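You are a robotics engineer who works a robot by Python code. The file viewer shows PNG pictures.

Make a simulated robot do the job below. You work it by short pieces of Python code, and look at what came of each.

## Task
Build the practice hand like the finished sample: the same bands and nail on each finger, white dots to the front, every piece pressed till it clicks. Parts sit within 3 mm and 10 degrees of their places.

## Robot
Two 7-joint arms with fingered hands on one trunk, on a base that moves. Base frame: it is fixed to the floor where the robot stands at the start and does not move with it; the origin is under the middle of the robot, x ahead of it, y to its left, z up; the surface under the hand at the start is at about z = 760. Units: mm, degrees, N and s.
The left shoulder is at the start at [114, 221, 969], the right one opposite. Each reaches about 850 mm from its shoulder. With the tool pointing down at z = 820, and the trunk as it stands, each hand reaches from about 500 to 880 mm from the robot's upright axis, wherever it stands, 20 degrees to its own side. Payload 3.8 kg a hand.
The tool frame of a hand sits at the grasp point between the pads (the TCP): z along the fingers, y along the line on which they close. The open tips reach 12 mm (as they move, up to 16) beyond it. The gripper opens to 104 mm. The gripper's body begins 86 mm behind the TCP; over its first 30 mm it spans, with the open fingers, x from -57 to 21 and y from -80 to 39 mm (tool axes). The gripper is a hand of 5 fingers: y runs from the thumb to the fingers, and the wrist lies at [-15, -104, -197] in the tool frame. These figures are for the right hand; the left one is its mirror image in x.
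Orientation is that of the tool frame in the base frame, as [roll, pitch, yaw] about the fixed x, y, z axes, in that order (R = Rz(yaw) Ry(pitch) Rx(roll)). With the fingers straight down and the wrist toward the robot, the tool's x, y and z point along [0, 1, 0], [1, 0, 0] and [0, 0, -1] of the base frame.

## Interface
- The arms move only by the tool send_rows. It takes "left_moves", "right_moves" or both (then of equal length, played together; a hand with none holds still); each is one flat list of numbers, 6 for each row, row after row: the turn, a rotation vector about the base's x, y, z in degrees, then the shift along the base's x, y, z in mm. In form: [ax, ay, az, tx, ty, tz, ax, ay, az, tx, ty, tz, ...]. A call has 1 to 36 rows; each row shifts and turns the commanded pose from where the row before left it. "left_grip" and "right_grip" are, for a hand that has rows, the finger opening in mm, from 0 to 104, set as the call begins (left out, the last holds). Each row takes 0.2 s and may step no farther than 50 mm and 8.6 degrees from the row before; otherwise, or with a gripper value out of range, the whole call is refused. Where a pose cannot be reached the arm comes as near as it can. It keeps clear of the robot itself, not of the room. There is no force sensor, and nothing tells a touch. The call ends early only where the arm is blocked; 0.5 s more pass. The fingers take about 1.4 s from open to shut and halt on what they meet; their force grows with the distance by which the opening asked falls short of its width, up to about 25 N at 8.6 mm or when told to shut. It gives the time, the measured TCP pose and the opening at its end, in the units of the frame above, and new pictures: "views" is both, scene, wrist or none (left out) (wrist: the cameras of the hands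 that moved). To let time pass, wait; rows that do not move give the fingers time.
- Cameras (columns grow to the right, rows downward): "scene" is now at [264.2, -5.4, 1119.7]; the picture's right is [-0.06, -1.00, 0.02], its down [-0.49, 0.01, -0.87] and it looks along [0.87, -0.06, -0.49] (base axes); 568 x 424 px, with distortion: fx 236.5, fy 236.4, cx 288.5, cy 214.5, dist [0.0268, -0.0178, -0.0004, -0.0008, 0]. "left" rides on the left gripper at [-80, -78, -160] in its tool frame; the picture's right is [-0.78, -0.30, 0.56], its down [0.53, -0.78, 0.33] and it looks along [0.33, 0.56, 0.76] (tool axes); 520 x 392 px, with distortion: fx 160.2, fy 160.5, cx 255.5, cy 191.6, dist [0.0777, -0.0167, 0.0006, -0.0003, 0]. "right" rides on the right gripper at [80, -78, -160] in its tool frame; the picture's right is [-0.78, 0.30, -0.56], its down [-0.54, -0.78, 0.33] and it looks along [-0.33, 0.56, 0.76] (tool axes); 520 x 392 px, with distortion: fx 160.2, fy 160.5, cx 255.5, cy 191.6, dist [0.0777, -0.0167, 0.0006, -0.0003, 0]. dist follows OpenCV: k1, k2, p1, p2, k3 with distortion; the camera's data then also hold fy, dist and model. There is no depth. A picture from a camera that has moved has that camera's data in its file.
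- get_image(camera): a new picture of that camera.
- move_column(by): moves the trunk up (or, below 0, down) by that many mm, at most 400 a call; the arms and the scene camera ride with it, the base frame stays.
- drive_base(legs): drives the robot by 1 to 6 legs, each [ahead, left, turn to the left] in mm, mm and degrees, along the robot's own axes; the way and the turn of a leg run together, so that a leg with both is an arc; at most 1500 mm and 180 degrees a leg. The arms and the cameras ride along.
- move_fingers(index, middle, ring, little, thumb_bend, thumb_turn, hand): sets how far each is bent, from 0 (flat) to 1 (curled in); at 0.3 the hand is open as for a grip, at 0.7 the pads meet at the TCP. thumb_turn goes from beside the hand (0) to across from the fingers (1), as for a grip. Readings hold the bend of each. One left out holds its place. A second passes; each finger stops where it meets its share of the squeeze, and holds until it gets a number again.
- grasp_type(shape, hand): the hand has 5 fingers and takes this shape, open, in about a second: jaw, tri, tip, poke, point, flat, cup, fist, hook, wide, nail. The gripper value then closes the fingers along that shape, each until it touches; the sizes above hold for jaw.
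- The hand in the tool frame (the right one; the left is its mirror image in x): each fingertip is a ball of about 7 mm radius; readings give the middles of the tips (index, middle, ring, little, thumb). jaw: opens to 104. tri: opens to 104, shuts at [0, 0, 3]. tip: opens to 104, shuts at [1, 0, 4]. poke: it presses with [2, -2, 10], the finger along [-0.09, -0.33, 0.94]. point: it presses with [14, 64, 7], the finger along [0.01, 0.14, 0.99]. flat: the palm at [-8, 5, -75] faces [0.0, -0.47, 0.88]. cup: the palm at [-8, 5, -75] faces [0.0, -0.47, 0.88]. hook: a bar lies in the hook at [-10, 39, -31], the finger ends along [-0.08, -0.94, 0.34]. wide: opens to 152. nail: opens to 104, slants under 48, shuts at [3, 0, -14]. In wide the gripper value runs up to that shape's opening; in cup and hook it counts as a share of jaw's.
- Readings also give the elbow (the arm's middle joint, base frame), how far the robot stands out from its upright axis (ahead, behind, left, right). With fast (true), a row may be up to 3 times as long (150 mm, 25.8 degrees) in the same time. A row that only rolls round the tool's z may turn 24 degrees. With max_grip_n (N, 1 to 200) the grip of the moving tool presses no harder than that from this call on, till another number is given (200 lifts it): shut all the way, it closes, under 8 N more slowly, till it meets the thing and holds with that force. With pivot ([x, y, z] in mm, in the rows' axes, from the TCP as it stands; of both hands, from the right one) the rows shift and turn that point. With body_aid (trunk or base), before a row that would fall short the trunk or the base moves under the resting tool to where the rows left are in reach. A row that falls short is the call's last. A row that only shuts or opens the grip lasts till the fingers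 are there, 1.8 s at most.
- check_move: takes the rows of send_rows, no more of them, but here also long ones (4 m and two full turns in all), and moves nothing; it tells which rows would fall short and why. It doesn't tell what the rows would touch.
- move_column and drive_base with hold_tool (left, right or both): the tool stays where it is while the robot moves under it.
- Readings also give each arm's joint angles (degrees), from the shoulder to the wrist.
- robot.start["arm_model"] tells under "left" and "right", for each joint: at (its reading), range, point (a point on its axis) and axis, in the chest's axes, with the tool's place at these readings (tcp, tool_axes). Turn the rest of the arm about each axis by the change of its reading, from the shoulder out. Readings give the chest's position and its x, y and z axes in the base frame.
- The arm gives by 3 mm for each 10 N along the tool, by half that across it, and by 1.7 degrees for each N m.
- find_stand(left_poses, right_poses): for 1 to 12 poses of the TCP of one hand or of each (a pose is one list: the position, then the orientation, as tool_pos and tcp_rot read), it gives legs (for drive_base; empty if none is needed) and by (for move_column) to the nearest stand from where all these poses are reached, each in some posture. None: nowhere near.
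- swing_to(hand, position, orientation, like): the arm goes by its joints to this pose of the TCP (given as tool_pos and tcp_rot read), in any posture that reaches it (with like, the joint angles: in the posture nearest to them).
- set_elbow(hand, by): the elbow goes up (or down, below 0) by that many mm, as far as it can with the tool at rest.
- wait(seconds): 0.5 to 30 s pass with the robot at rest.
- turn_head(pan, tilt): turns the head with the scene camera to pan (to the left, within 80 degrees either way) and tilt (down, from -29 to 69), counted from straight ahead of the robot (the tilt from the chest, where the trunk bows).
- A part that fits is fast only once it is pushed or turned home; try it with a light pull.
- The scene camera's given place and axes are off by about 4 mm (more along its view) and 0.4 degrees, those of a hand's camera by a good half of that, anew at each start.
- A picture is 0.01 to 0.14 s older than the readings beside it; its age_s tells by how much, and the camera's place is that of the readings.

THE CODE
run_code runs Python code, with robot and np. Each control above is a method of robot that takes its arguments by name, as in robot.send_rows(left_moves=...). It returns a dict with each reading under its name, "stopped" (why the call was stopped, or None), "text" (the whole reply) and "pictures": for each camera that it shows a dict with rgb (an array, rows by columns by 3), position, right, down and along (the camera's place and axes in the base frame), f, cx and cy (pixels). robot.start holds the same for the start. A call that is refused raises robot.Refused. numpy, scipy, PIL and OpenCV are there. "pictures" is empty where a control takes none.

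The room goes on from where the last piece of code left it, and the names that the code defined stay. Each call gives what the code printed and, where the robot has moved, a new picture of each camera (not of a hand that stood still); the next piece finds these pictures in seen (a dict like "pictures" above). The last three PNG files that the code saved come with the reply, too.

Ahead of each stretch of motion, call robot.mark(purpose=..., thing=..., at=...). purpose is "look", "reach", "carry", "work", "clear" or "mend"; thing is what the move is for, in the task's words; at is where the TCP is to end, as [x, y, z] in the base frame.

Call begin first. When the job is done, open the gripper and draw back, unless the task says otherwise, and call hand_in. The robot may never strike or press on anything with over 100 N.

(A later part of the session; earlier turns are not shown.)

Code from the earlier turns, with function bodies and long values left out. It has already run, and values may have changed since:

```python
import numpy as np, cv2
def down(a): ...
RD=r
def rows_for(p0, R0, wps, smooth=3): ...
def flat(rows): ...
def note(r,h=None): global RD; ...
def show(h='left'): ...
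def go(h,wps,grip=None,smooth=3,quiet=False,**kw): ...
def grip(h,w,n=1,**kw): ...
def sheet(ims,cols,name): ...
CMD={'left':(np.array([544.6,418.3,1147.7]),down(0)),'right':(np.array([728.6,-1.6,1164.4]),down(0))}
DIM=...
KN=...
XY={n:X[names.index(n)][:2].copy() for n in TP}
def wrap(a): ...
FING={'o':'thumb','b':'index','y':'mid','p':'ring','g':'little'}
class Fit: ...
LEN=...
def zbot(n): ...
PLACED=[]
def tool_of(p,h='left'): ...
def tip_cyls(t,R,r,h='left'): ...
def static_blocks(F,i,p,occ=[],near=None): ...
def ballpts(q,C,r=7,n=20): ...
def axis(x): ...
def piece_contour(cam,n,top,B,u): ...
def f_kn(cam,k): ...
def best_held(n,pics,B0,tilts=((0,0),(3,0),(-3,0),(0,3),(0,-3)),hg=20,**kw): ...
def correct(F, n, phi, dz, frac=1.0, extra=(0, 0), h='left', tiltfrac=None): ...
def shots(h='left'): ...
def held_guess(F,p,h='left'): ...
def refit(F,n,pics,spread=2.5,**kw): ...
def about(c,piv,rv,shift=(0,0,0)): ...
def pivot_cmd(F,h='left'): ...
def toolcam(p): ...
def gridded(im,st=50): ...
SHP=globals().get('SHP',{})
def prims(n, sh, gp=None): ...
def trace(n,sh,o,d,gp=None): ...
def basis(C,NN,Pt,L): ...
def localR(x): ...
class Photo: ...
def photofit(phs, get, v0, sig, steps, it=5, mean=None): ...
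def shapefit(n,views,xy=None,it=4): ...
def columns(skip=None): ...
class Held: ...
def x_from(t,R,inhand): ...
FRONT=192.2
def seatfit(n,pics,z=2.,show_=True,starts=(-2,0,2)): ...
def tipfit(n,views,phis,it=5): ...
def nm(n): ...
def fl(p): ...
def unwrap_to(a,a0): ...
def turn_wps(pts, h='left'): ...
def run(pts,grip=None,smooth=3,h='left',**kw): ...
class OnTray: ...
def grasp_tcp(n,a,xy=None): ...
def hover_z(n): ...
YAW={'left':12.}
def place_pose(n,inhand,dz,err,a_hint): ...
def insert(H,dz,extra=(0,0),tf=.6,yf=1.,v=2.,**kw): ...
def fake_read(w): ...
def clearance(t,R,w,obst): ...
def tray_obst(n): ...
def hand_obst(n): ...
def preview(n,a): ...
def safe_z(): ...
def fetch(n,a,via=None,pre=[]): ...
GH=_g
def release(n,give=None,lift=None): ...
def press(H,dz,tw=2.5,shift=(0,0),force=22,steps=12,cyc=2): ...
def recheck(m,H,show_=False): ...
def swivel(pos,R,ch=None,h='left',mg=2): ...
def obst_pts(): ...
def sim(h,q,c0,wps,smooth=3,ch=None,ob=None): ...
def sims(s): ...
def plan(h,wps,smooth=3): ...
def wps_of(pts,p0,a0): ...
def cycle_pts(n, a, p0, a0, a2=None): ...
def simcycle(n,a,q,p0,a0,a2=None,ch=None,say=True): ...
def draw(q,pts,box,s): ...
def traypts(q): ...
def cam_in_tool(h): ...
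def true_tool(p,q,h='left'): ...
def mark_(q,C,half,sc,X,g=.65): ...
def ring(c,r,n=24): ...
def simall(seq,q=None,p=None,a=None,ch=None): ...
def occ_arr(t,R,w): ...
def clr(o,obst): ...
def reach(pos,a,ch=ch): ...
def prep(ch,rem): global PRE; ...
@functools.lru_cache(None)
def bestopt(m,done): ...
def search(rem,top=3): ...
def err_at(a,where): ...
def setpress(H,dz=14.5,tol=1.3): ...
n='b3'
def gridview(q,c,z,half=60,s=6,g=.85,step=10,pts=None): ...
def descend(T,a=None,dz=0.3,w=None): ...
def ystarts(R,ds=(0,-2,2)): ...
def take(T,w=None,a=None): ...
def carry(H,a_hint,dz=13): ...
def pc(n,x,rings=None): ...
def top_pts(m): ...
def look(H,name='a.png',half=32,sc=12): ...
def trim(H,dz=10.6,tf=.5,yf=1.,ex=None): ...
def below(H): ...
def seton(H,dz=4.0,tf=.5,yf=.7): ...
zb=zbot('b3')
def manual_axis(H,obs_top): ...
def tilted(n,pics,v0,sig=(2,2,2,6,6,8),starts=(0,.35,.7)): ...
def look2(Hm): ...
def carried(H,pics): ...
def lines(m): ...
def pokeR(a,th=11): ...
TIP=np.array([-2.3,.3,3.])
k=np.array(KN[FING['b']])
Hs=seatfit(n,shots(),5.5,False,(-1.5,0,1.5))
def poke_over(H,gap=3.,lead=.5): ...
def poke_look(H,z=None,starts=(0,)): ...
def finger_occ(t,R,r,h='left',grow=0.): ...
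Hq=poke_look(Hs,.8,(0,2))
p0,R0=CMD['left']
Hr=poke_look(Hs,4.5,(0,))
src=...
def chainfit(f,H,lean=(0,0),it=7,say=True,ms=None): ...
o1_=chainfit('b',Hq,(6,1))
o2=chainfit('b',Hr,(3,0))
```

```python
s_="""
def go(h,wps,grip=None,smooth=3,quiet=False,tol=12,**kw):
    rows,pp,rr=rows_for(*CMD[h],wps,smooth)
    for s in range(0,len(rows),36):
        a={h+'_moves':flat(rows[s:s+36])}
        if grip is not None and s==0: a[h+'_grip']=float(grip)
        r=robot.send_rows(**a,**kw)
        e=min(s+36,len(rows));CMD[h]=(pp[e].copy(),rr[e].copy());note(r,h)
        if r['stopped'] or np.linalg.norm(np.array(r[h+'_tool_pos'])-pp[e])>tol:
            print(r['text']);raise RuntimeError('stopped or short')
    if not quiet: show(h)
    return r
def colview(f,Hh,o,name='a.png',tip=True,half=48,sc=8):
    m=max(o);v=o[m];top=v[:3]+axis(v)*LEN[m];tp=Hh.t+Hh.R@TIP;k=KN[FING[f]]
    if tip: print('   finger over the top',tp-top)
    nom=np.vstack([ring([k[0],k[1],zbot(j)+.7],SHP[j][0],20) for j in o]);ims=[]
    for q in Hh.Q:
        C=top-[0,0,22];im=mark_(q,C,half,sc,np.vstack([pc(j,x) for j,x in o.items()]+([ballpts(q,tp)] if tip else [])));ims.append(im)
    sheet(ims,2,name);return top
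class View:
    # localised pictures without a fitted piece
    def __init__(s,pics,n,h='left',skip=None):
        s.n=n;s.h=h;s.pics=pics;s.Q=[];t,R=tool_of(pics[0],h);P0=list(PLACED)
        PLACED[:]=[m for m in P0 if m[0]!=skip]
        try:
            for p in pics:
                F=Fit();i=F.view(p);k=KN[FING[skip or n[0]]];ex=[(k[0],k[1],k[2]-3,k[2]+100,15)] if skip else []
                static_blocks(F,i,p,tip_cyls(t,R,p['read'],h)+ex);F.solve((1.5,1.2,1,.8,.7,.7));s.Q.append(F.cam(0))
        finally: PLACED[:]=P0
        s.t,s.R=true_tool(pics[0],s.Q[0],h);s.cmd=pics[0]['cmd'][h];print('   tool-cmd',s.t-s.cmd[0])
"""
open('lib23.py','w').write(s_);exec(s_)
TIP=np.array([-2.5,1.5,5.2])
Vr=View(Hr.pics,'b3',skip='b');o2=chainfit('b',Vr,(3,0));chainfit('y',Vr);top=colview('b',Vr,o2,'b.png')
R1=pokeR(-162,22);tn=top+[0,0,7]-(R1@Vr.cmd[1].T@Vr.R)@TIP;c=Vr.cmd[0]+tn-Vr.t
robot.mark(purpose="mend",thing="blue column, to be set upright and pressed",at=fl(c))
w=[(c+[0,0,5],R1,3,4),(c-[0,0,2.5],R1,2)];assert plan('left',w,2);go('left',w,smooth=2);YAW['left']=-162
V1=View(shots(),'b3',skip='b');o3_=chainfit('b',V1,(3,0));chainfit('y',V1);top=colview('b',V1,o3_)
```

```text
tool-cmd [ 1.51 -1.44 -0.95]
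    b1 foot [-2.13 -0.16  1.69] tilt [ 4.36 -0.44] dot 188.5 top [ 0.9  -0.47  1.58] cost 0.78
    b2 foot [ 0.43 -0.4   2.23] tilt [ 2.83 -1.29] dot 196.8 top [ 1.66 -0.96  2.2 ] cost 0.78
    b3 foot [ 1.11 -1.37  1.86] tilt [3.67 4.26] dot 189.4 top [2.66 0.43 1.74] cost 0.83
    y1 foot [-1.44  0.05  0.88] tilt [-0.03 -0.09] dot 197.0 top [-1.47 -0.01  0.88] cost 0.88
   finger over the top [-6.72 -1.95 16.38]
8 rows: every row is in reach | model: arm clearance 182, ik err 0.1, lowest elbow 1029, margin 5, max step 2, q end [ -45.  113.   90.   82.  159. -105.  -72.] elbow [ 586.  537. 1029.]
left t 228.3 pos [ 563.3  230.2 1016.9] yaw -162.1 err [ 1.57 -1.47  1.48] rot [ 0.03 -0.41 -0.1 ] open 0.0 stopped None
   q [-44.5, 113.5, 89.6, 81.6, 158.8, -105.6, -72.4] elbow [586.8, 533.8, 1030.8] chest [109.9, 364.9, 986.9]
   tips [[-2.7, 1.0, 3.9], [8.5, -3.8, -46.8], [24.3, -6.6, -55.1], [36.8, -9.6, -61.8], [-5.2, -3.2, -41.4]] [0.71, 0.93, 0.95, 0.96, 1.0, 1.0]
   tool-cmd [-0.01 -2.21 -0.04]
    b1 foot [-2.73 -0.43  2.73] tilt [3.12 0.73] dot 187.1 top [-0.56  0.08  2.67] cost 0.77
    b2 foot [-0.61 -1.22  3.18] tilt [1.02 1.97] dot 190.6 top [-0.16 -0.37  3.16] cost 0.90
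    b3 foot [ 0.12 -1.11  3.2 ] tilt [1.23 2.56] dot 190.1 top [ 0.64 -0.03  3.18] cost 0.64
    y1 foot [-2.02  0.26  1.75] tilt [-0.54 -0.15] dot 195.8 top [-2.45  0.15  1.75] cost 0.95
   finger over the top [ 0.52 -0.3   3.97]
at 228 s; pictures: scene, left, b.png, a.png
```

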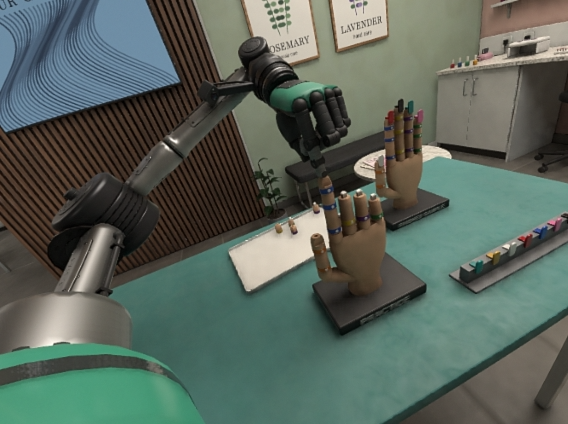

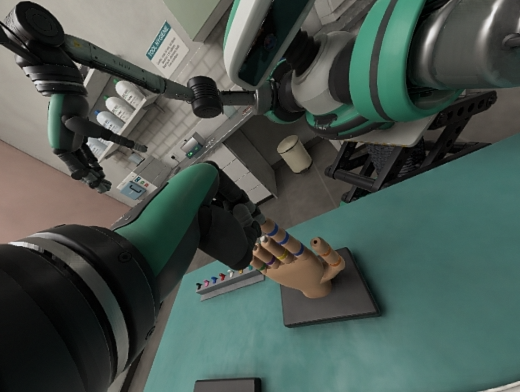

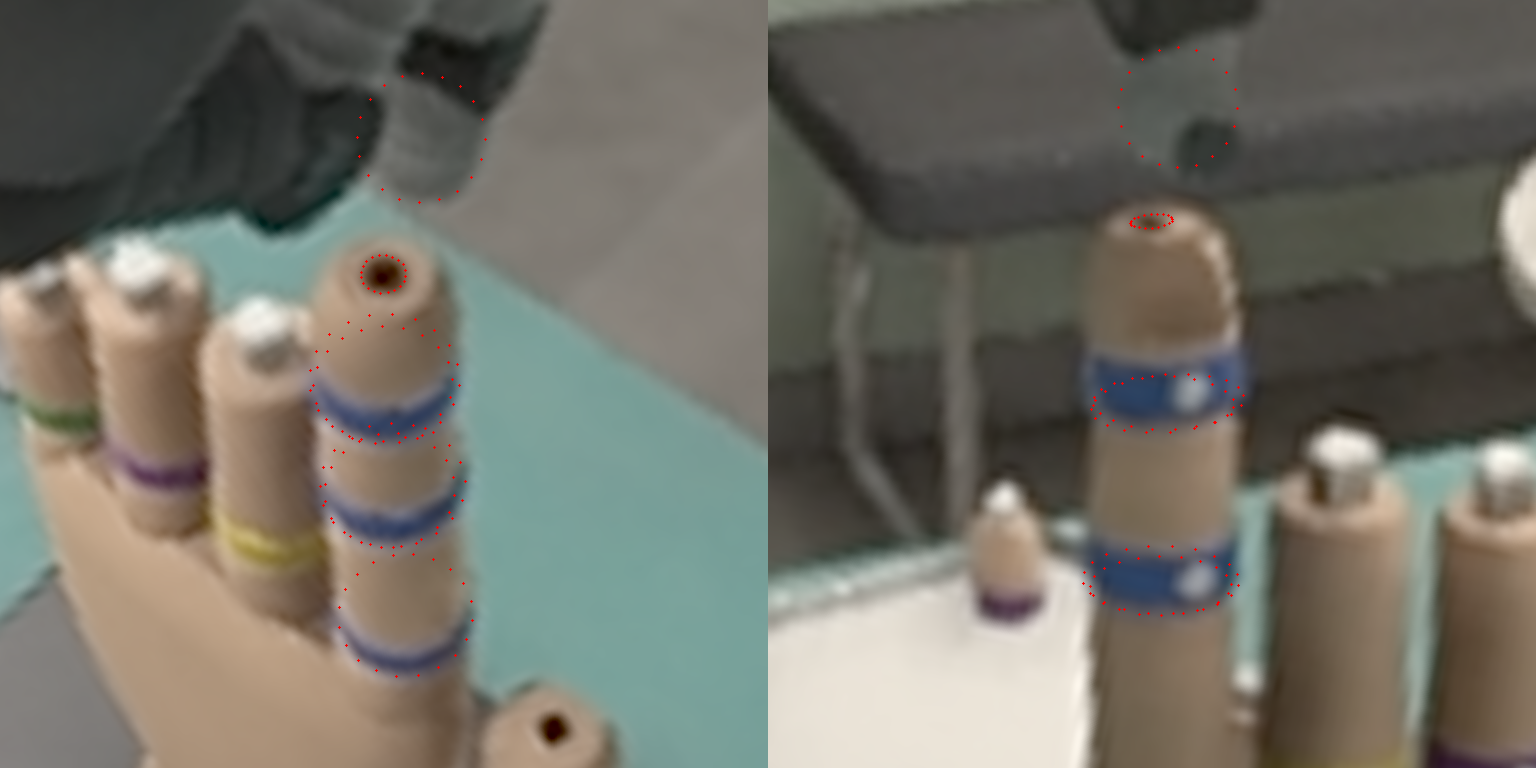

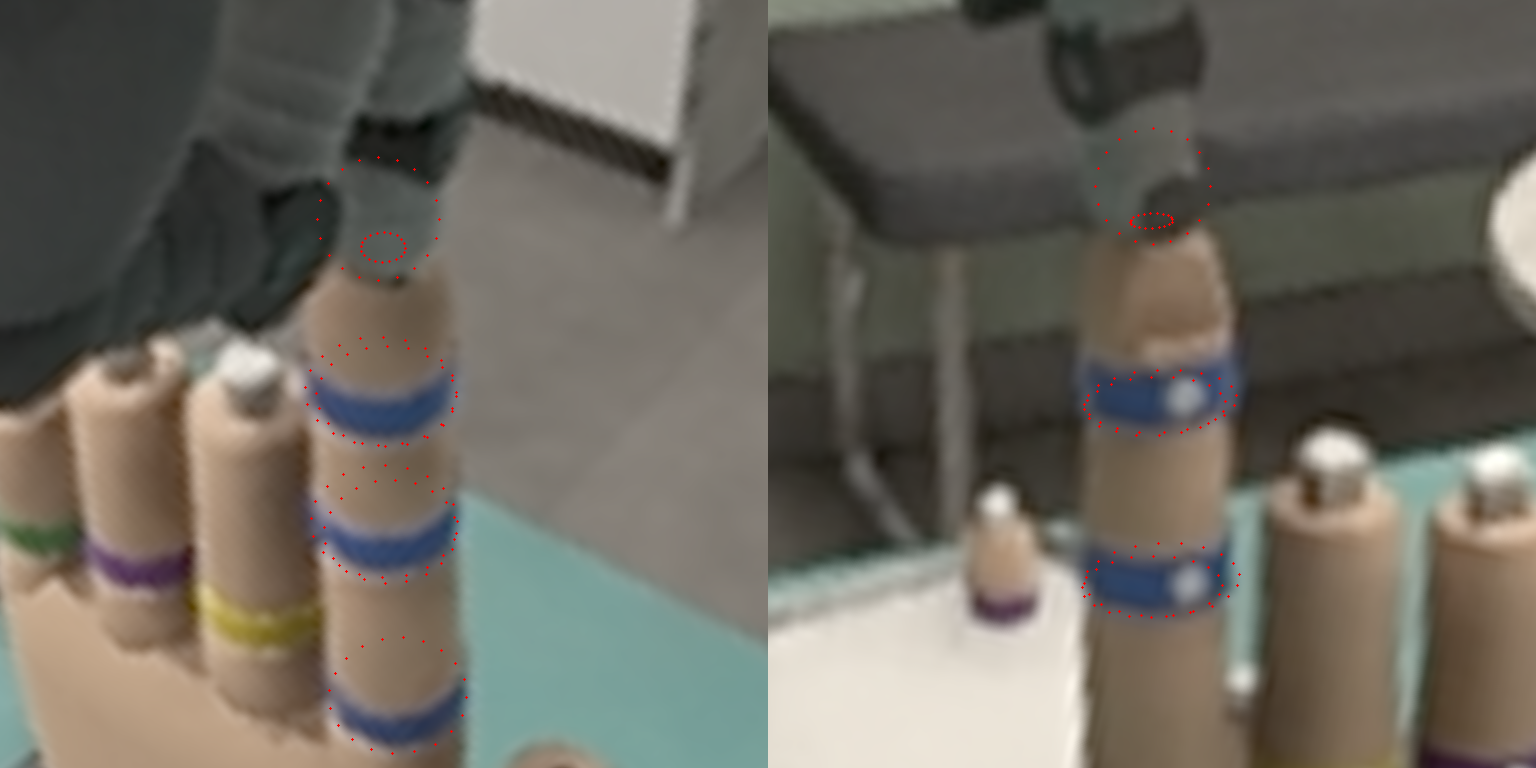

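```python
p0,R0=CMD['left']
go('left',[(p0+[-.5,0,-1.5],R0,1),(p0+[-3.8,-.3,-4],R0,1)],smooth=2)
def colstate(f,lean=(0,0),ref='y',name='a.png'):
    V=View(shots(),max(m for m in PLACED+[n] if m[0]==f),skip=f);o=chainfit(f,V,lean);r=chainfit(ref,V);top=colview(f,V,o,name);ft=o[min(o)][:3];print('   top against foot',(top-ft)[:2],'length %.1f of %.1f'%(np.linalg.norm(top-ft),sum(LEN[m] for m in o)));return V,o
V2,o4=colstate('b',(0,0))
```

```text
left t 230.1 pos [ 555.8  230.7 1015.4] yaw -162.3 err [-2.13 -0.67  3.98] rot [-0.19 -0.06 -0.2 ] open 0.0 stopped None
   q [-44.6, 112.8, 89.4, 83.0, 159.1, -104.7, -72.3] elbow [585.5, 538.8, 1029.6] chest [108.2, 365.2, 988.3]
   tips [[-2.1, 2.0, 3.6], [8.5, -3.8, -46.8], [24.3, -6.6, -55.1], [36.8, -9.6, -61.8], [-5.2, -3.2, -41.4]] [0.7, 0.93, 0.95, 0.96, 1.0, 1.0]
   tool-cmd [-1.46 -1.71  2.4 ]
    b1 foot [-2.07 -0.29  1.81] tilt [1.33 0.72] dot 188.0 top [-1.14  0.21  1.8 ] cost 0.80
    b2 foot [-1.83 -0.92  2.56] tilt [-1.67  2.17] dot 190.7 top [-2.56  0.03  2.53] cost 0.84
    b3 foot [-1.81 -0.83  2.55] tilt [-3.69  3.15] dot 189.2 top [-3.37  0.5   2.47] cost 0.56
    y1 foot [-1.61  0.87  1.48] tilt [-0.68 -1.12] dot 199.3 top [-2.15 -0.01  1.47] cost 0.94
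   finger over the top [-0.74 -0.65  3.13]
   top against foot [-1.3   0.79] length 89.8 of 89.1
at 230 s; pictures: scene, left, a.png
```

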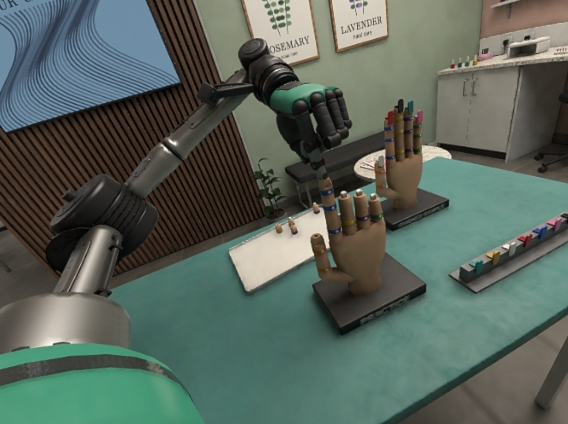

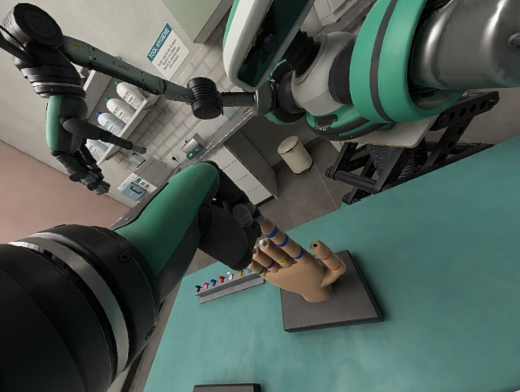

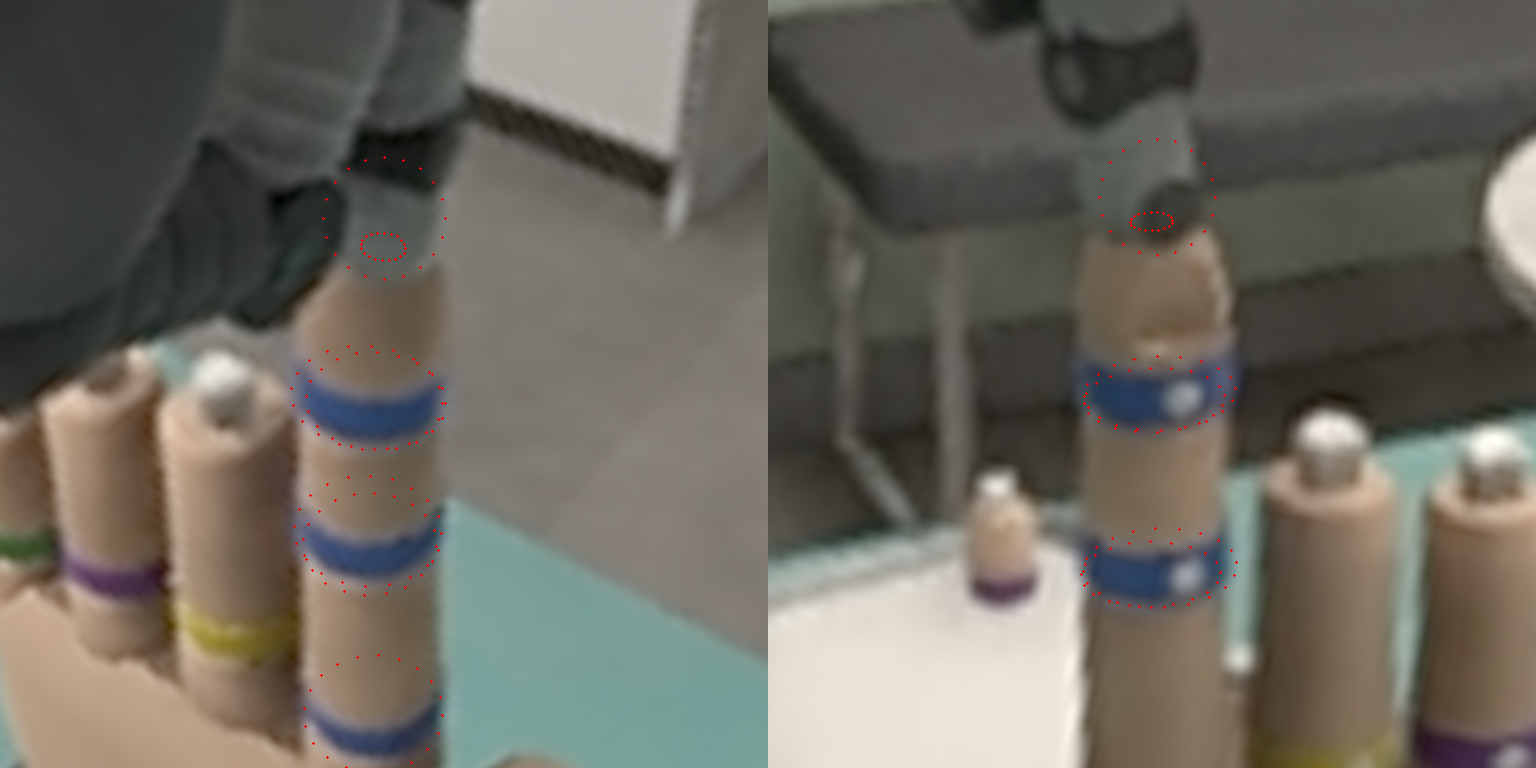

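```python
p0,R0=CMD['left'];robot.mark(purpose="work",thing="press the blue segments home",at=fl(p0+[1.2,-.5,-6]))
go('left',[(p0+[1.2,-.5,-6],R0,1.5)],smooth=2,tol=16)
V3,o5=colstate('b',(0,0))
```

```text
left t 231.9 pos [ 557.   230.4 1014.1] yaw -162.4 err [-2.13 -0.47  8.68] rot [-0.38  0.19 -0.3 ] open 0.0 stopped None
   q [-44.7, 112.8, 89.3, 82.9, 159.2, -104.6, -72.7] elbow [585.1, 537.6, 1031.4] chest [107.4, 365.4, 986.0]
   tips [[-1.5, -0.2, 1.8], [8.5, -3.8, -46.8], [24.3, -6.6, -55.1], [36.8, -9.6, -61.8], [-5.2, -3.2, -41.4]] [0.7, 0.93, 0.95, 0.96, 1.0, 1.0]
   tool-cmd [-2.82 -1.87  7.56]
    b1 foot [-1.79 -0.15  1.72] tilt [0.47 0.14] dot 188.1 top [-1.46 -0.06  1.72] cost 0.90
    b2 foot [-1.89 -0.68  2.52] tilt [-2.69  0.87] dot 191.3 top [-3.06 -0.3   2.49] cost 0.86
    b3 foot [-2.29 -1.16  2.34] tilt [-4.99  2.73] dot 187.2 top [-4.39 -0.01  2.22] cost 0.62
    y1 foot [-1.52  0.34  1.84] tilt [-0.9 -0.3] dot 196.0 top [-2.23  0.1   1.83] cost 0.99
   finger over the top [ 0.1  -0.8   2.54]
   top against foot [-2.6   0.14] length 89.6 of 89.1
at 232 s; pictures: scene, a.png
```

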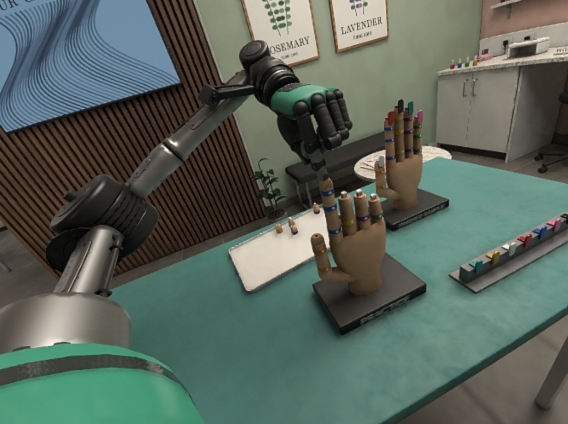

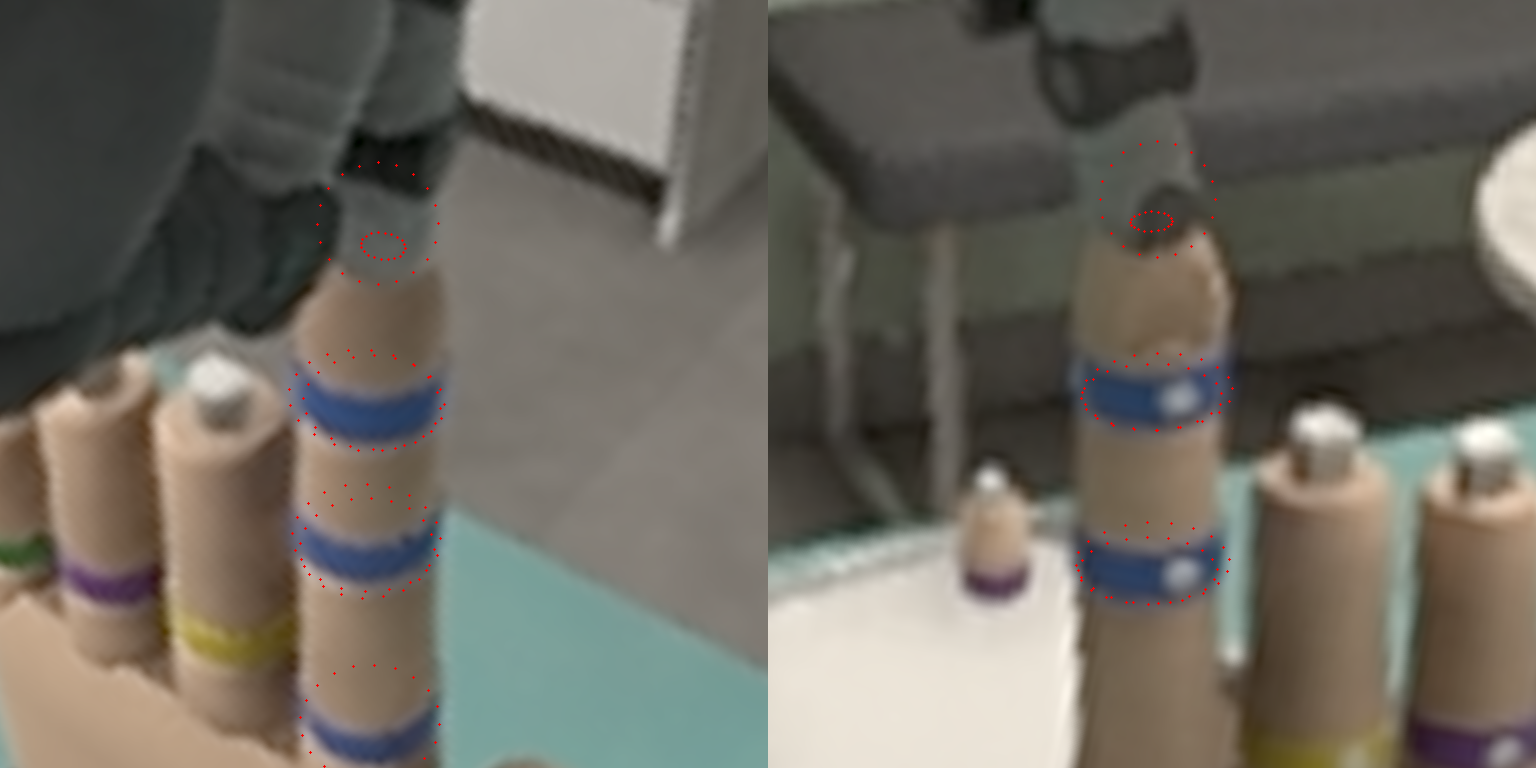

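```python
p0,R0=CMD['left'];PLACED.append('b3');pe=np.r_[k[:2]+[6,0],safe_z()+4]
robot.mark(purpose="clear",thing=nm(n),at=fl(pe))
w=[(p0+[-2,.3,9],R0,2.2),(p0+[-2,.3,18],R0,6),(pe,down(-155),14,7)];assert plan('left',w,2);go('left',w,smooth=2);YAW['left']=-155
V4=View(shots(),'b3');o6=chainfit('b',V4);
for f in 'ypg': chainfit(f,V4)
colview('b',V4,o6,tip=False,half=56,sc=7)
```

```text
10 rows: every row is in reach | model: arm clearance 163, ik err 0.1, lowest elbow 1027, margin 5, max step 5, q end [ -34.  118.   89.   84.  143. -108.  -61.] elbow [ 576.  525. 1066.]
left t 234.4 pos [ 561.9  229.5 1046.5] yaw -155.1 err [-0.74 -1.66  0.54] rot [ 0.09  0.04 -0.1 ] open 0.0 stopped None
   q [-33.9, 118.2, 90.3, 84.6, 143.1, -107.9, -60.3] elbow [579.0, 522.8, 1065.6] chest [109.8, 364.8, 985.5]
   tips [[-2.6, -0.1, 2.8], [8.5, -3.8, -46.8], [24.3, -6.6, -55.1], [36.8, -9.6, -61.8], [-5.2, -3.2, -41.4]] [0.71, 0.93, 0.95, 0.96, 1.0, 1.0]
   tool-cmd [ 0.27 -1.01 -1.6 ]
    b1 foot [-1.27 -0.1   0.2 ] tilt [1.02 0.63] dot 189.6 top [-0.56  0.34  0.19] cost 0.80
    b2 foot [-1.11  0.34  0.79] tilt [ 1.1  -0.61] dot 196.6 top [-0.63  0.08  0.79] cost 0.93
    b3 foot [-0.88 -0.09  0.29] tilt [0.03 2.78] dot 190.3 top [-0.87  1.08  0.26] cost 0.77
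    y1 foot [-1.2   0.04  0.24] tilt [0.39 0.03] dot 195.8 top [-0.9   0.06  0.23] cost 0.92
    p1 foot [-1.19  0.7   0.23] tilt [ 0.85 -0.47] dot 192.7 top [-0.57  0.35  0.22] cost 0.91
    g1 foot [-1.48  0.96  1.32] tilt [2.49 2.05] dot 195.4 top [-0.05  2.14  1.27] cost 0.82
at 234 s; pictures: scene, left, a.png
```

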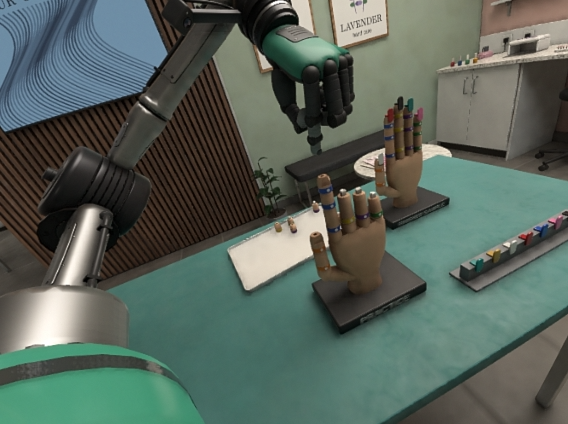

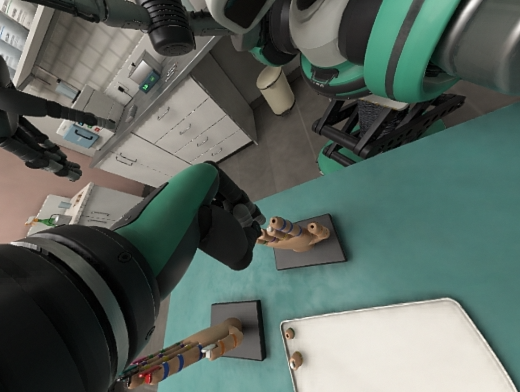

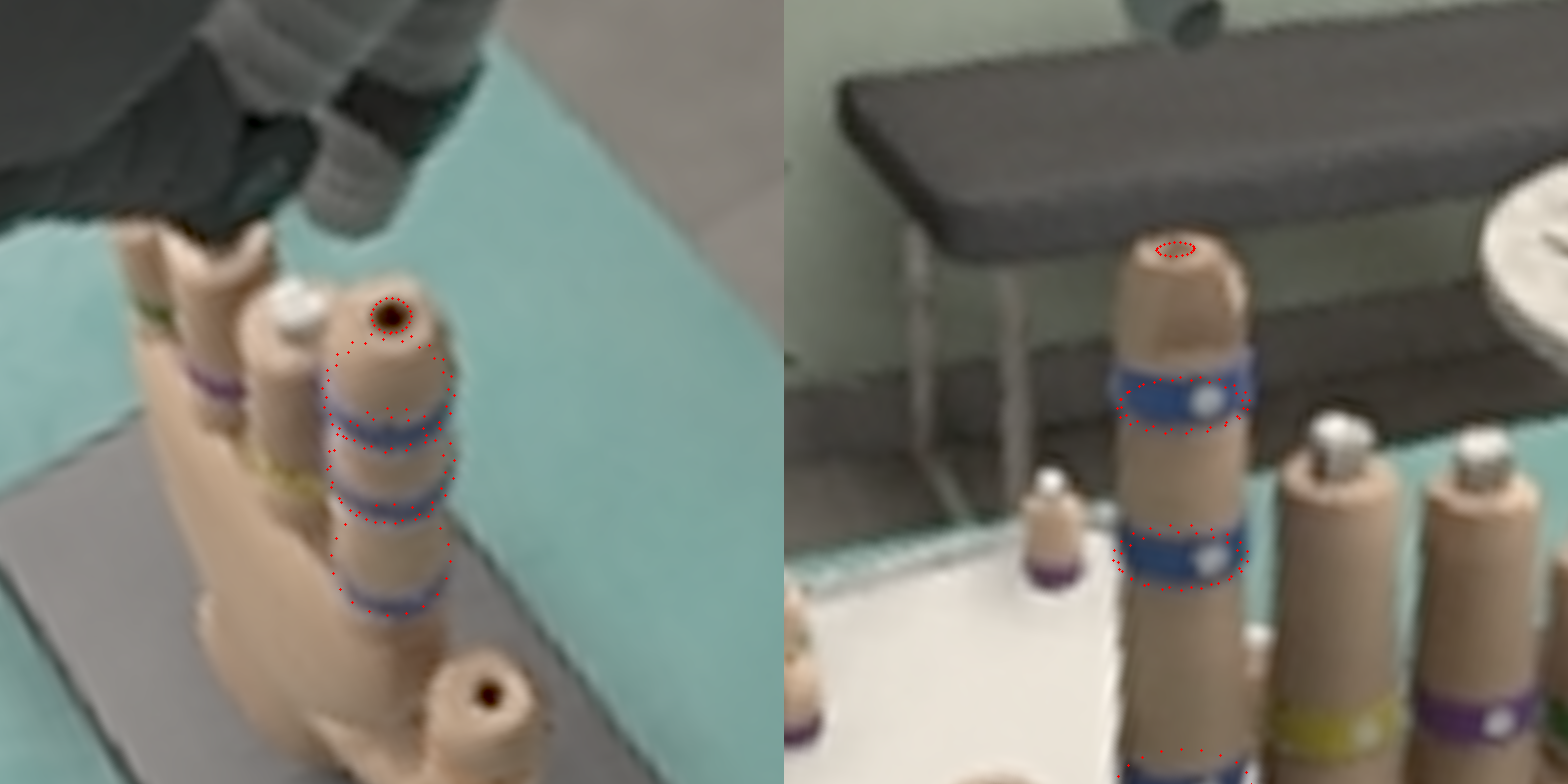

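```python
n='y2'
for a in (-72,-65,-58): preview(n,a)
q_,p_,a_,s1,s2=simcycle(n,-68,RD['left_joint angles'],CMD['left'][0],YAW['left'])
assert max(s1['err'],s2['err'])<1 and min(s1['ez'],s2['ez'])>930
robot.mark(purpose="reach",thing=nm(n),at=fl(grasp_tcp(n,-68)))
r=robot.grasp_type(shape='tri',hand='left');note(r,'left')
T=fetch(n,-68);sheet(T.ims(),4,'a.png')
```

```text
y2 pick yaw -72 clear (np.float64(20.6), 'g3') | place yaw 0 clear shut (np.float64(7.6), 'b2') open (np.float64(12.3), 'b2')
y2 pick yaw -65 clear (np.float64(23.3), 'g3') | place yaw 7 clear shut (np.float64(5.8), 'b2') open (np.float64(10.1), 'b2')
y2 pick yaw -58 clear (np.float64(25.9), 'g3') | place yaw 14 clear shut (np.float64(4.0), 'b2') open (np.float64(7.9), 'b2')
  y2 a -68->4 fetch: arm clearance 157, ik err 0.1, lowest elbow 999, margin 7, max step 7, q end [-51. 110.  68.  83. 101. -49.  -7.] elbow [588. 547. 999.] 
      carry: arm clearance 104, ik err 0.3, lowest elbow 999, margin 2, max step 14, q end [  -6.  130.   67.  110.   97. -113.  100.] elbow [ 533.  522. 1149.]
15 rows: every row is in reach | model: arm clearance 158, ik err 0.2, lowest elbow 1008, margin 7, max step 6, q end [-47. 110.  70.  82. 101. -54.  -7.] elbow [ 587.  546. 1008.]
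left t 238.8 pos [792.1 163.  819.2] yaw -68.0 err [ 1.18 -3.52  0.2 ] rot [ 0.07 -0.19  0.  ] open 32.4 stopped None
   q [-44.8, 111.0, 66.9, 82.0, 102.3, -53.4, -7.0] elbow [584.7, 543.0, 1009.6] chest [110.6, 363.3, 984.0]
   tips [[-9.2, 23.7, 4.8], [8.7, 22.9, 3.6], [24.3, -6.6, -55.1], [36.3, -7.9, -60.9], [-0.1, -22.8, 2.8]] [0.58, 0.58, 0.95, 0.96, 0.57, 1.0]
y2 moved [-0.19 -0.43] dot 119.7 (was 120.1) sd [0.1  0.1  1.03] tool-cmd [ 1.98 -1.53 -0.51] in hand [-0.68 -1.33 56.59]
at 239 s; pictures: scene, left, a.png
```

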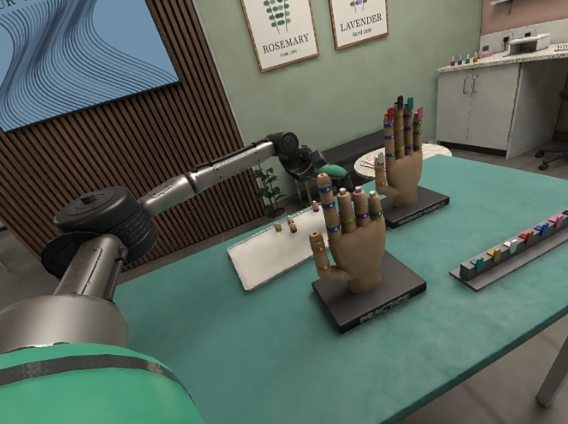

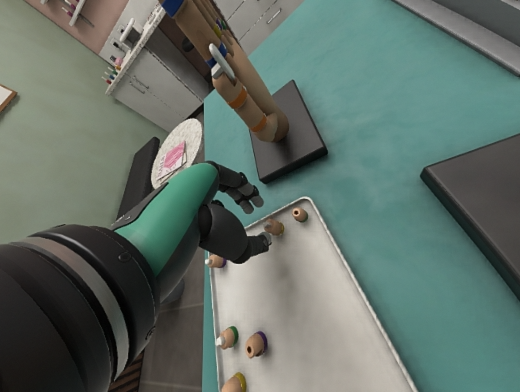

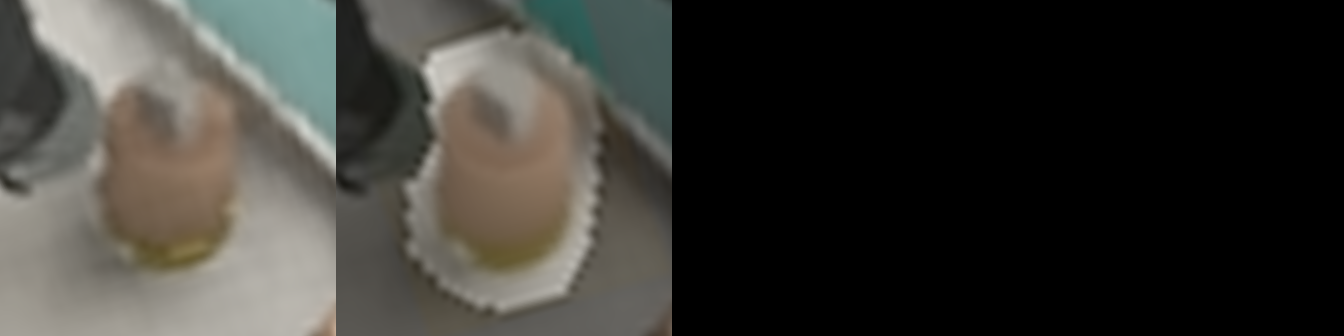

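```python
GH['y2']=19.8;INH=np.array([.4,1.3]);T2,H3=take(T,28);sheet(H3.ims(28,7),4,'a.png')
```

```text
5 rows: every row is in reach | model: arm clearance 158, ik err 0.1, lowest elbow 1002, margin 19, max step 1, q end [-47. 110.  65.  84. 102. -49.  -7.] elbow [ 587.  549. 1002.]
left t 240.2 pos [787.8 166.7 784.8] yaw -68.0 err [-1.2  -1.94 -1.31] rot [ 0.17 -0.15  0.  ] open 30.6 stopped None
   q [-47.0, 109.9, 64.8, 84.0, 101.4, -49.0, -6.5] elbow [588.4, 548.1, 1004.6] chest [110.5, 363.3, 984.0]
   tips [[-9.1, 21.1, 4.1], [8.7, 20.8, 3.6], [24.3, -6.6, -55.1], [36.1, -8.0, -61.8], [0.0, -22.0, 2.7]] [0.59, 0.6, 0.95, 0.96, 0.58, 1.0]
y2 moved [-0.29 -0.56] dot 119.9 (was 120.1) sd [0.13 0.1  1.13] tool-cmd [-0.12 -0.75 -0.82] in hand [ 1.93  2.88 23.39]
left t 241.5 pos [787.9 166.6 785.2] yaw -68.0 err [-1.1  -2.04 -0.91] rot [ 0.07 -0.19 -0.  ] open 14.6 stopped None
   q [-47.0, 109.9, 64.8, 84.0, 101.3, -49.0, -6.5] elbow [588.4, 548.1, 1004.6] chest [110.5, 363.3, 984.0]
   tips [[-9.5, 8.7, 4.2], [7.8, 14.5, 3.4], [24.3, -6.6, -55.1], [36.1, -8.0, -61.8], [-0.4, -20.2, 3.1]] [0.69, 0.65, 0.95, 0.96, 0.6, 1.0]
y2 off [ 229.15  -36.75 -203.1 ] tilt [-1.08 -0.48] dot 120.9 sd [0.35 0.33 0.41 0.53 0.69 1.87] | tool-cmd [-0.1  -0.82 -0.48] in hand [ 2.52 -1.   23.79] [-1.03  0.01]
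      tries [(-202.6, 382), (-203.4, 334), (-203.1, 329)]
at 242 s; pictures: scene, left, a.png
```

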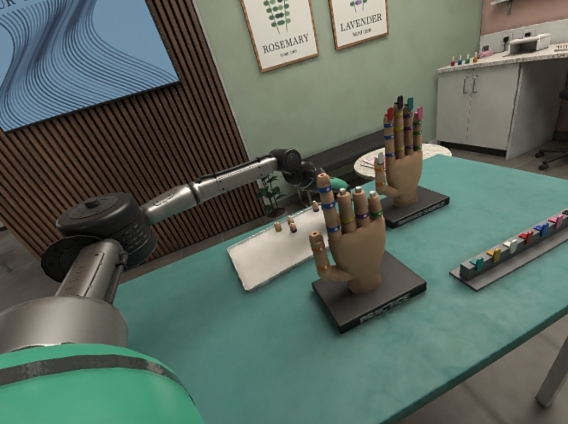

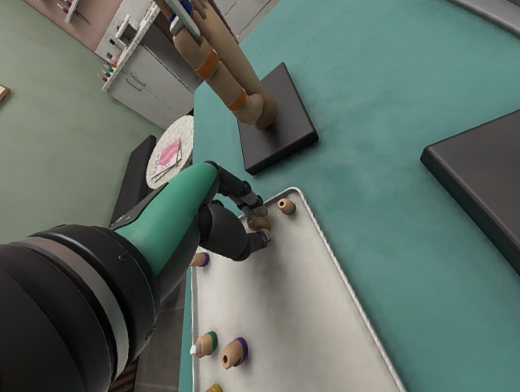

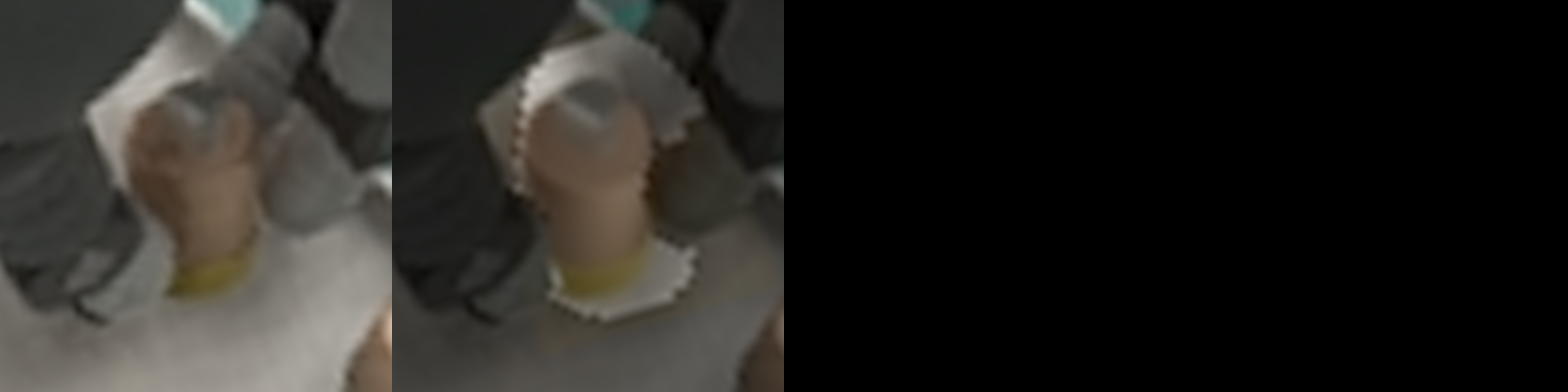

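```python
p0,R0=CMD['left'];d=R0@np.array([2.6,-1.5,0])
go('left',[(p0+d*.01,R0,.02),(p0+d,R0,1.5)],grip=24,smooth=1,quiet=True)
XY[n]=H3.x[:2].copy();T2=OnTray(n,shots())
def close_on(T2,gain=1.):
    e=T2.inhand[0][:2]-INH;p0,R0=CMD['left'];inh=T2.inhand
    if abs(e[0])>.7 or abs(e[1])>1.5:
        d=R0@np.array([e[0],e[1]*.6,0])*gain;go('left',[(p0+d,R0,3)],smooth=1,quiet=True);inh=(inh[0]-R0.T@d,inh[1])
    grip('left',0,max_grip_n=7.5);return Held(T2.n,shots(),inhand=inh,sig=(2.5,2.5,.6,3,3,4),it=8,starts=ystarts(T2.R,(0,-2,-4)))
def take(T,w=None,a=None):
    n=T.n
    if T.phs[0].cost>T.phs[0].m.sum()*2.2 or np.linalg.norm(T.x[:2]-XY[n])>1.5: raise RuntimeError('look at the piece first')
    descend(T,a,w=w);T2=OnTray(n,shots())
    if np.linalg.norm(T2.x[:2]-T.x[:2])>1.5 or np.linalg.norm(T2.inhand[0][:2]-INH)>3.5: raise RuntimeError('look before closing')
    return T2,close_on(T2)
H3=close_on(T2);sheet(H3.ims(28,7),4,'a.png')
```

```text
y2 moved [2.21 0.37] dot 119.1 (was 120.1) sd [0.1  0.11 1.07] tool-cmd [ 0.69 -0.15 -0.37] in hand [ 1.11  1.33 23.84]
left t 245.1 pos [790.6 169.6 785.8] yaw -68.0 err [-0.91 -1.65 -0.31] rot [ 0.07 -0.19 -0.  ] open 12.1 stopped None
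   q [-47.2, 110.1, 63.9, 83.2, 102.3, -48.4, -7.6] elbow [590.7, 548.4, 1007.9] chest [109.3, 364.9, 988.0]
   tips [[-8.5, 10.8, 3.9], [9.3, 13.0, 4.2], [24.8, -6.9, -59.7], [35.6, -8.2, -65.1], [-0.5, -14.0, 3.5]] [0.67, 0.65, 0.97, 0.99, 0.65, 1.0]
y2 off [ 232.42  -37.68 -203.63] tilt [ 1.3 -0.2] dot 121.2 sd [0.36 0.33 0.42 0.69 0.69 2.02] | tool-cmd [ 0.2  -0.63 -0.12] in hand [ 1.51  2.66 24.67] [1.32 0.59]
      tries [(-203.6, 250), (-202.5, 267), (-202.9, 416)]
at 245 s; pictures: scene, a.png
```

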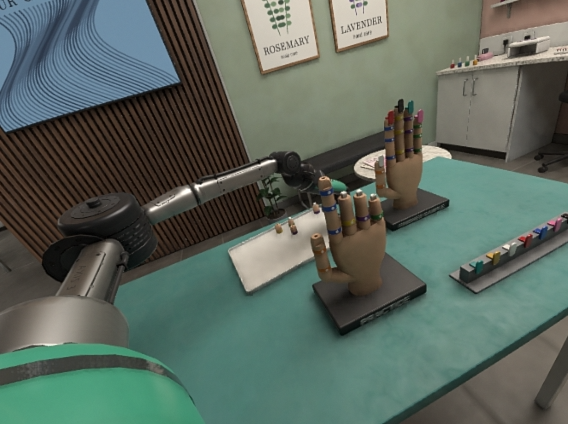

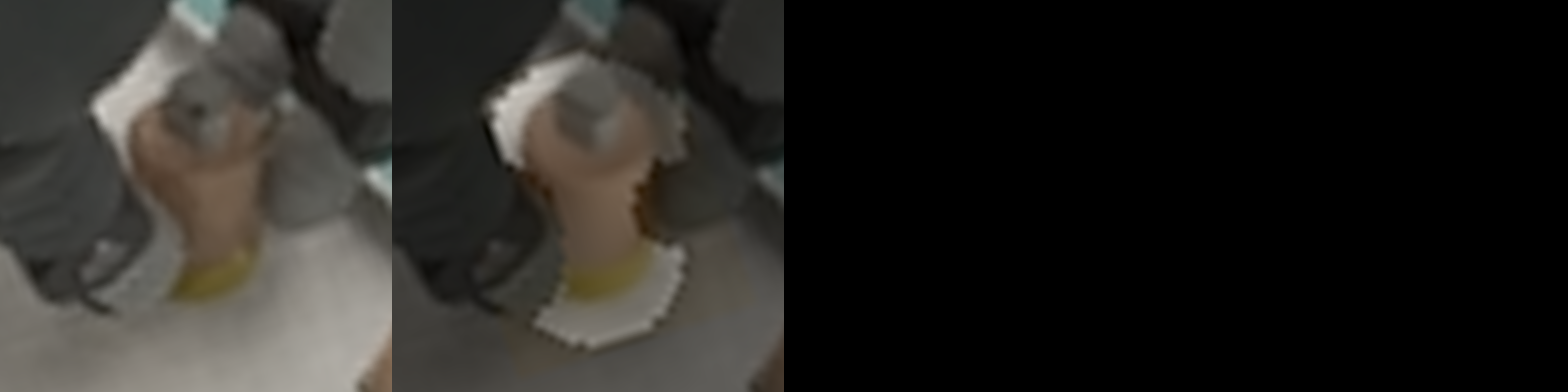

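```python
def err_at(a,where):
    if where=='tray': return np.array([0.,-.2,-.3])
    return np.array([-.3,-1.5,0.]) if abs(wrap(a))<90 else np.array([.7,-.7,-1.2])
H3.inhand=(np.array([1.4,2.2,24.2]),H3.inhand[1])
H=carry(H3,3,13.5);tp=below(H);look(H)
```

```text
19 rows: every row is in reach | model: arm clearance 107, ik err 0.3, lowest elbow 1007, margin 2, max step 13, q end [ -10.  126.   66.  117.   94. -110.  104.] elbow [ 545.  526. 1134.]
left t 249.3 pos [ 560.2  205.2 1003. ] yaw 2.8 err [ 0.25 -1.26  0.36] rot [-0.02  0.4  -0.37] open 9.7 stopped None
   q [-1.1, 130.0, 55.5, 116.7, 98.6, -104.1, 103.1] elbow [525.9, 536.5, 1160.7] chest [108.9, 365.9, 990.3]
   tips [[-8.5, 10.8, 3.9], [9.3, 13.0, 4.2], [24.6, -4.5, -65.9], [36.7, -5.6, -71.4], [-0.5, -14.0, 3.5]] [0.67, 0.65, 1.0, 1.0, 0.66, 1.0]
y2 off [-0.46 -0.26 12.61] tilt [0.92 0.06] dot 192.8 sd [0.18 0.15 0.12 0.38 0.33 1.25] | tool-cmd [-1.07 -2.46 -0.26] in hand [ 2.    2.63 24.84] [0.24 0.71]
      tries [(12.8, 1048), (12.7, 1050), (12.6, 1038)]
   recheck y1 off [-0.79  0.01 -0.16] tilt [ 1.01 -0.17] dot 195.4 top [ 0.   -0.13 -0.17] sd [0.15 0.12 0.18 0.34 0.24 1.28]
   piece against the top below: [-0.46 -0.13]
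at 249 s; pictures: scene, left, a.png
```

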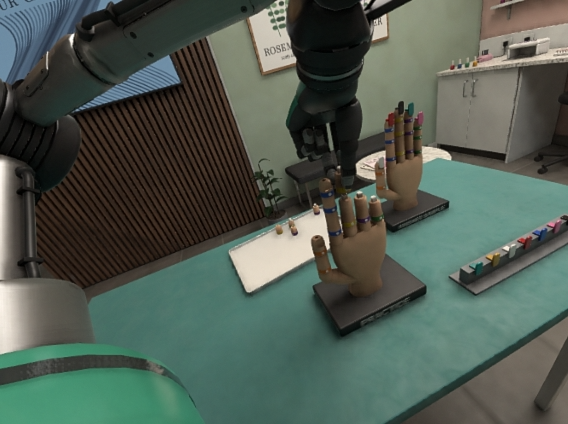

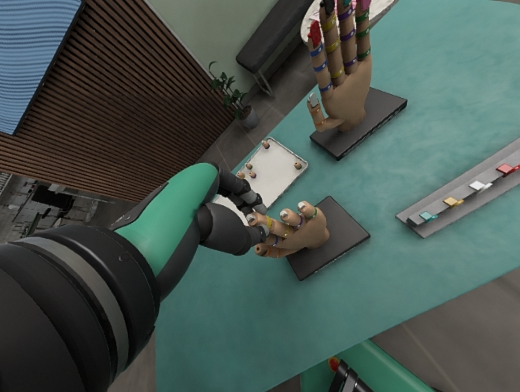

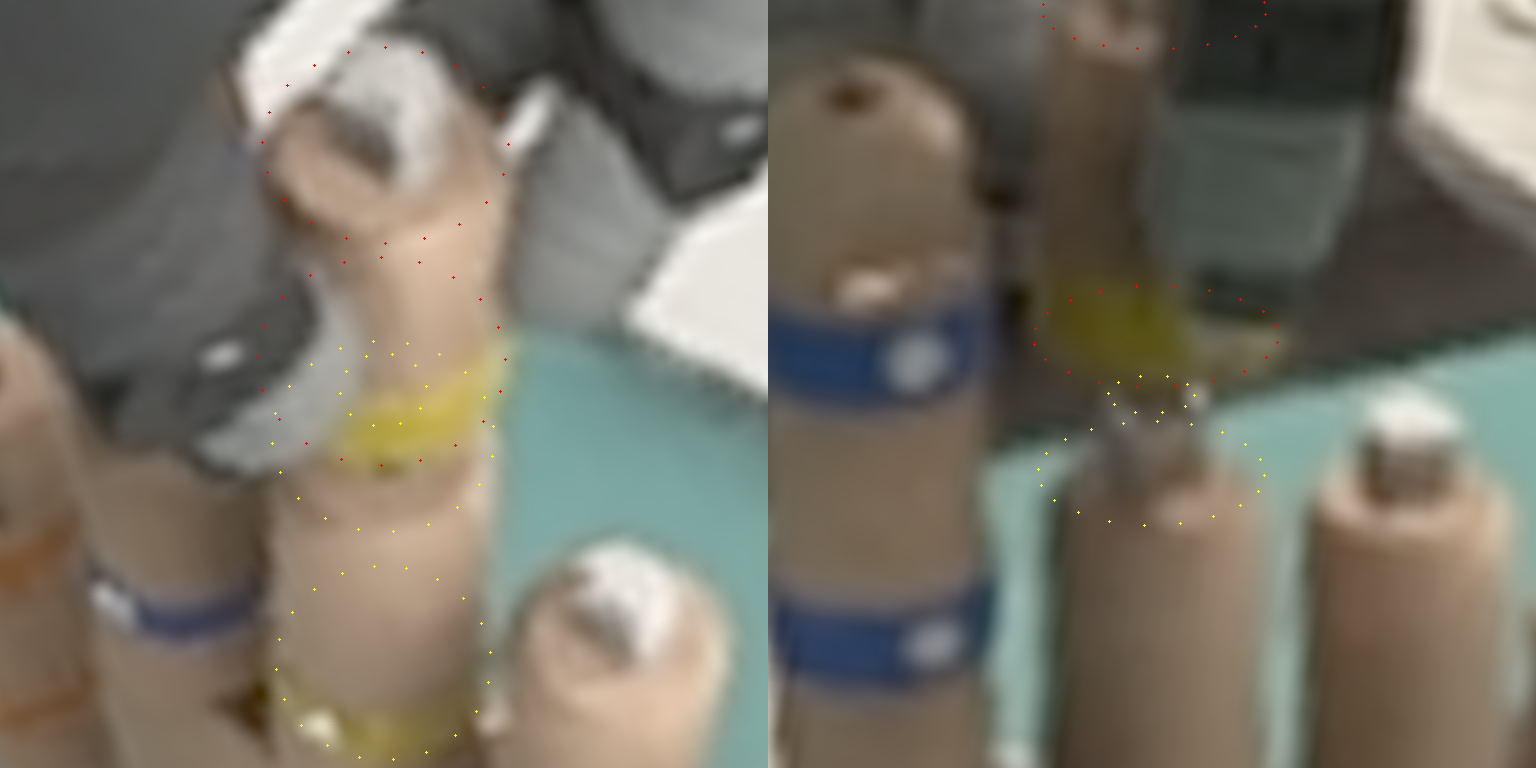

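```python
EX=np.array([0.2,-.2]);H5=seton(H,4.2,.5,-1.);tp=below(H5);look(H5)
```

```text
5 rows: every row is in reach | model: arm clearance 160, ik err 0.0, lowest elbow 1159, margin 11, max step 1, q end [  -1.  130.   55.  118.   98. -104.  105.] elbow [ 526.  534. 1159.]
left t 250.5 pos [560.1 205.5 996.8] yaw 3.8 err [-0.33 -0.98  2.58] rot [-0.01  0.16  0.07] open 9.2 stopped None
   q [-1.4, 130.1, 54.8, 117.7, 98.0, -103.8, 104.9] elbow [523.8, 533.1, 1159.7] chest [108.4, 366.1, 990.5]
   tips [[-8.8, 10.6, 4.0], [9.3, 13.0, 4.2], [24.6, -4.5, -65.9], [36.7, -5.6, -71.4], [0.5, -14.4, 3.2]] [0.67, 0.65, 1.0, 1.0, 0.66, 1.0]
y2 off [-0.15 -0.44  6.43] tilt [-0.04  1.49] dot 193.4 sd [0.14 0.14 0.12 0.28 0.33 1.11] | tool-cmd [-1.11 -2.3   1.14] in hand [ 1.66  2.27 24.  ] [1.58 0.44]
      tries [(6.4, 1080), (6.5, 1079), (6.6, 1228)]
   recheck y1 off [-0.57  0.06  0.01] tilt [ 0.23 -0.22] dot 196.9 top [-0.39 -0.11  0.01] sd [0.14 0.13 0.17 0.34 0.28 1.46]
   piece against the top below: [ 0.24 -0.33]
at 251 s; pictures: scene, left, a.png
```

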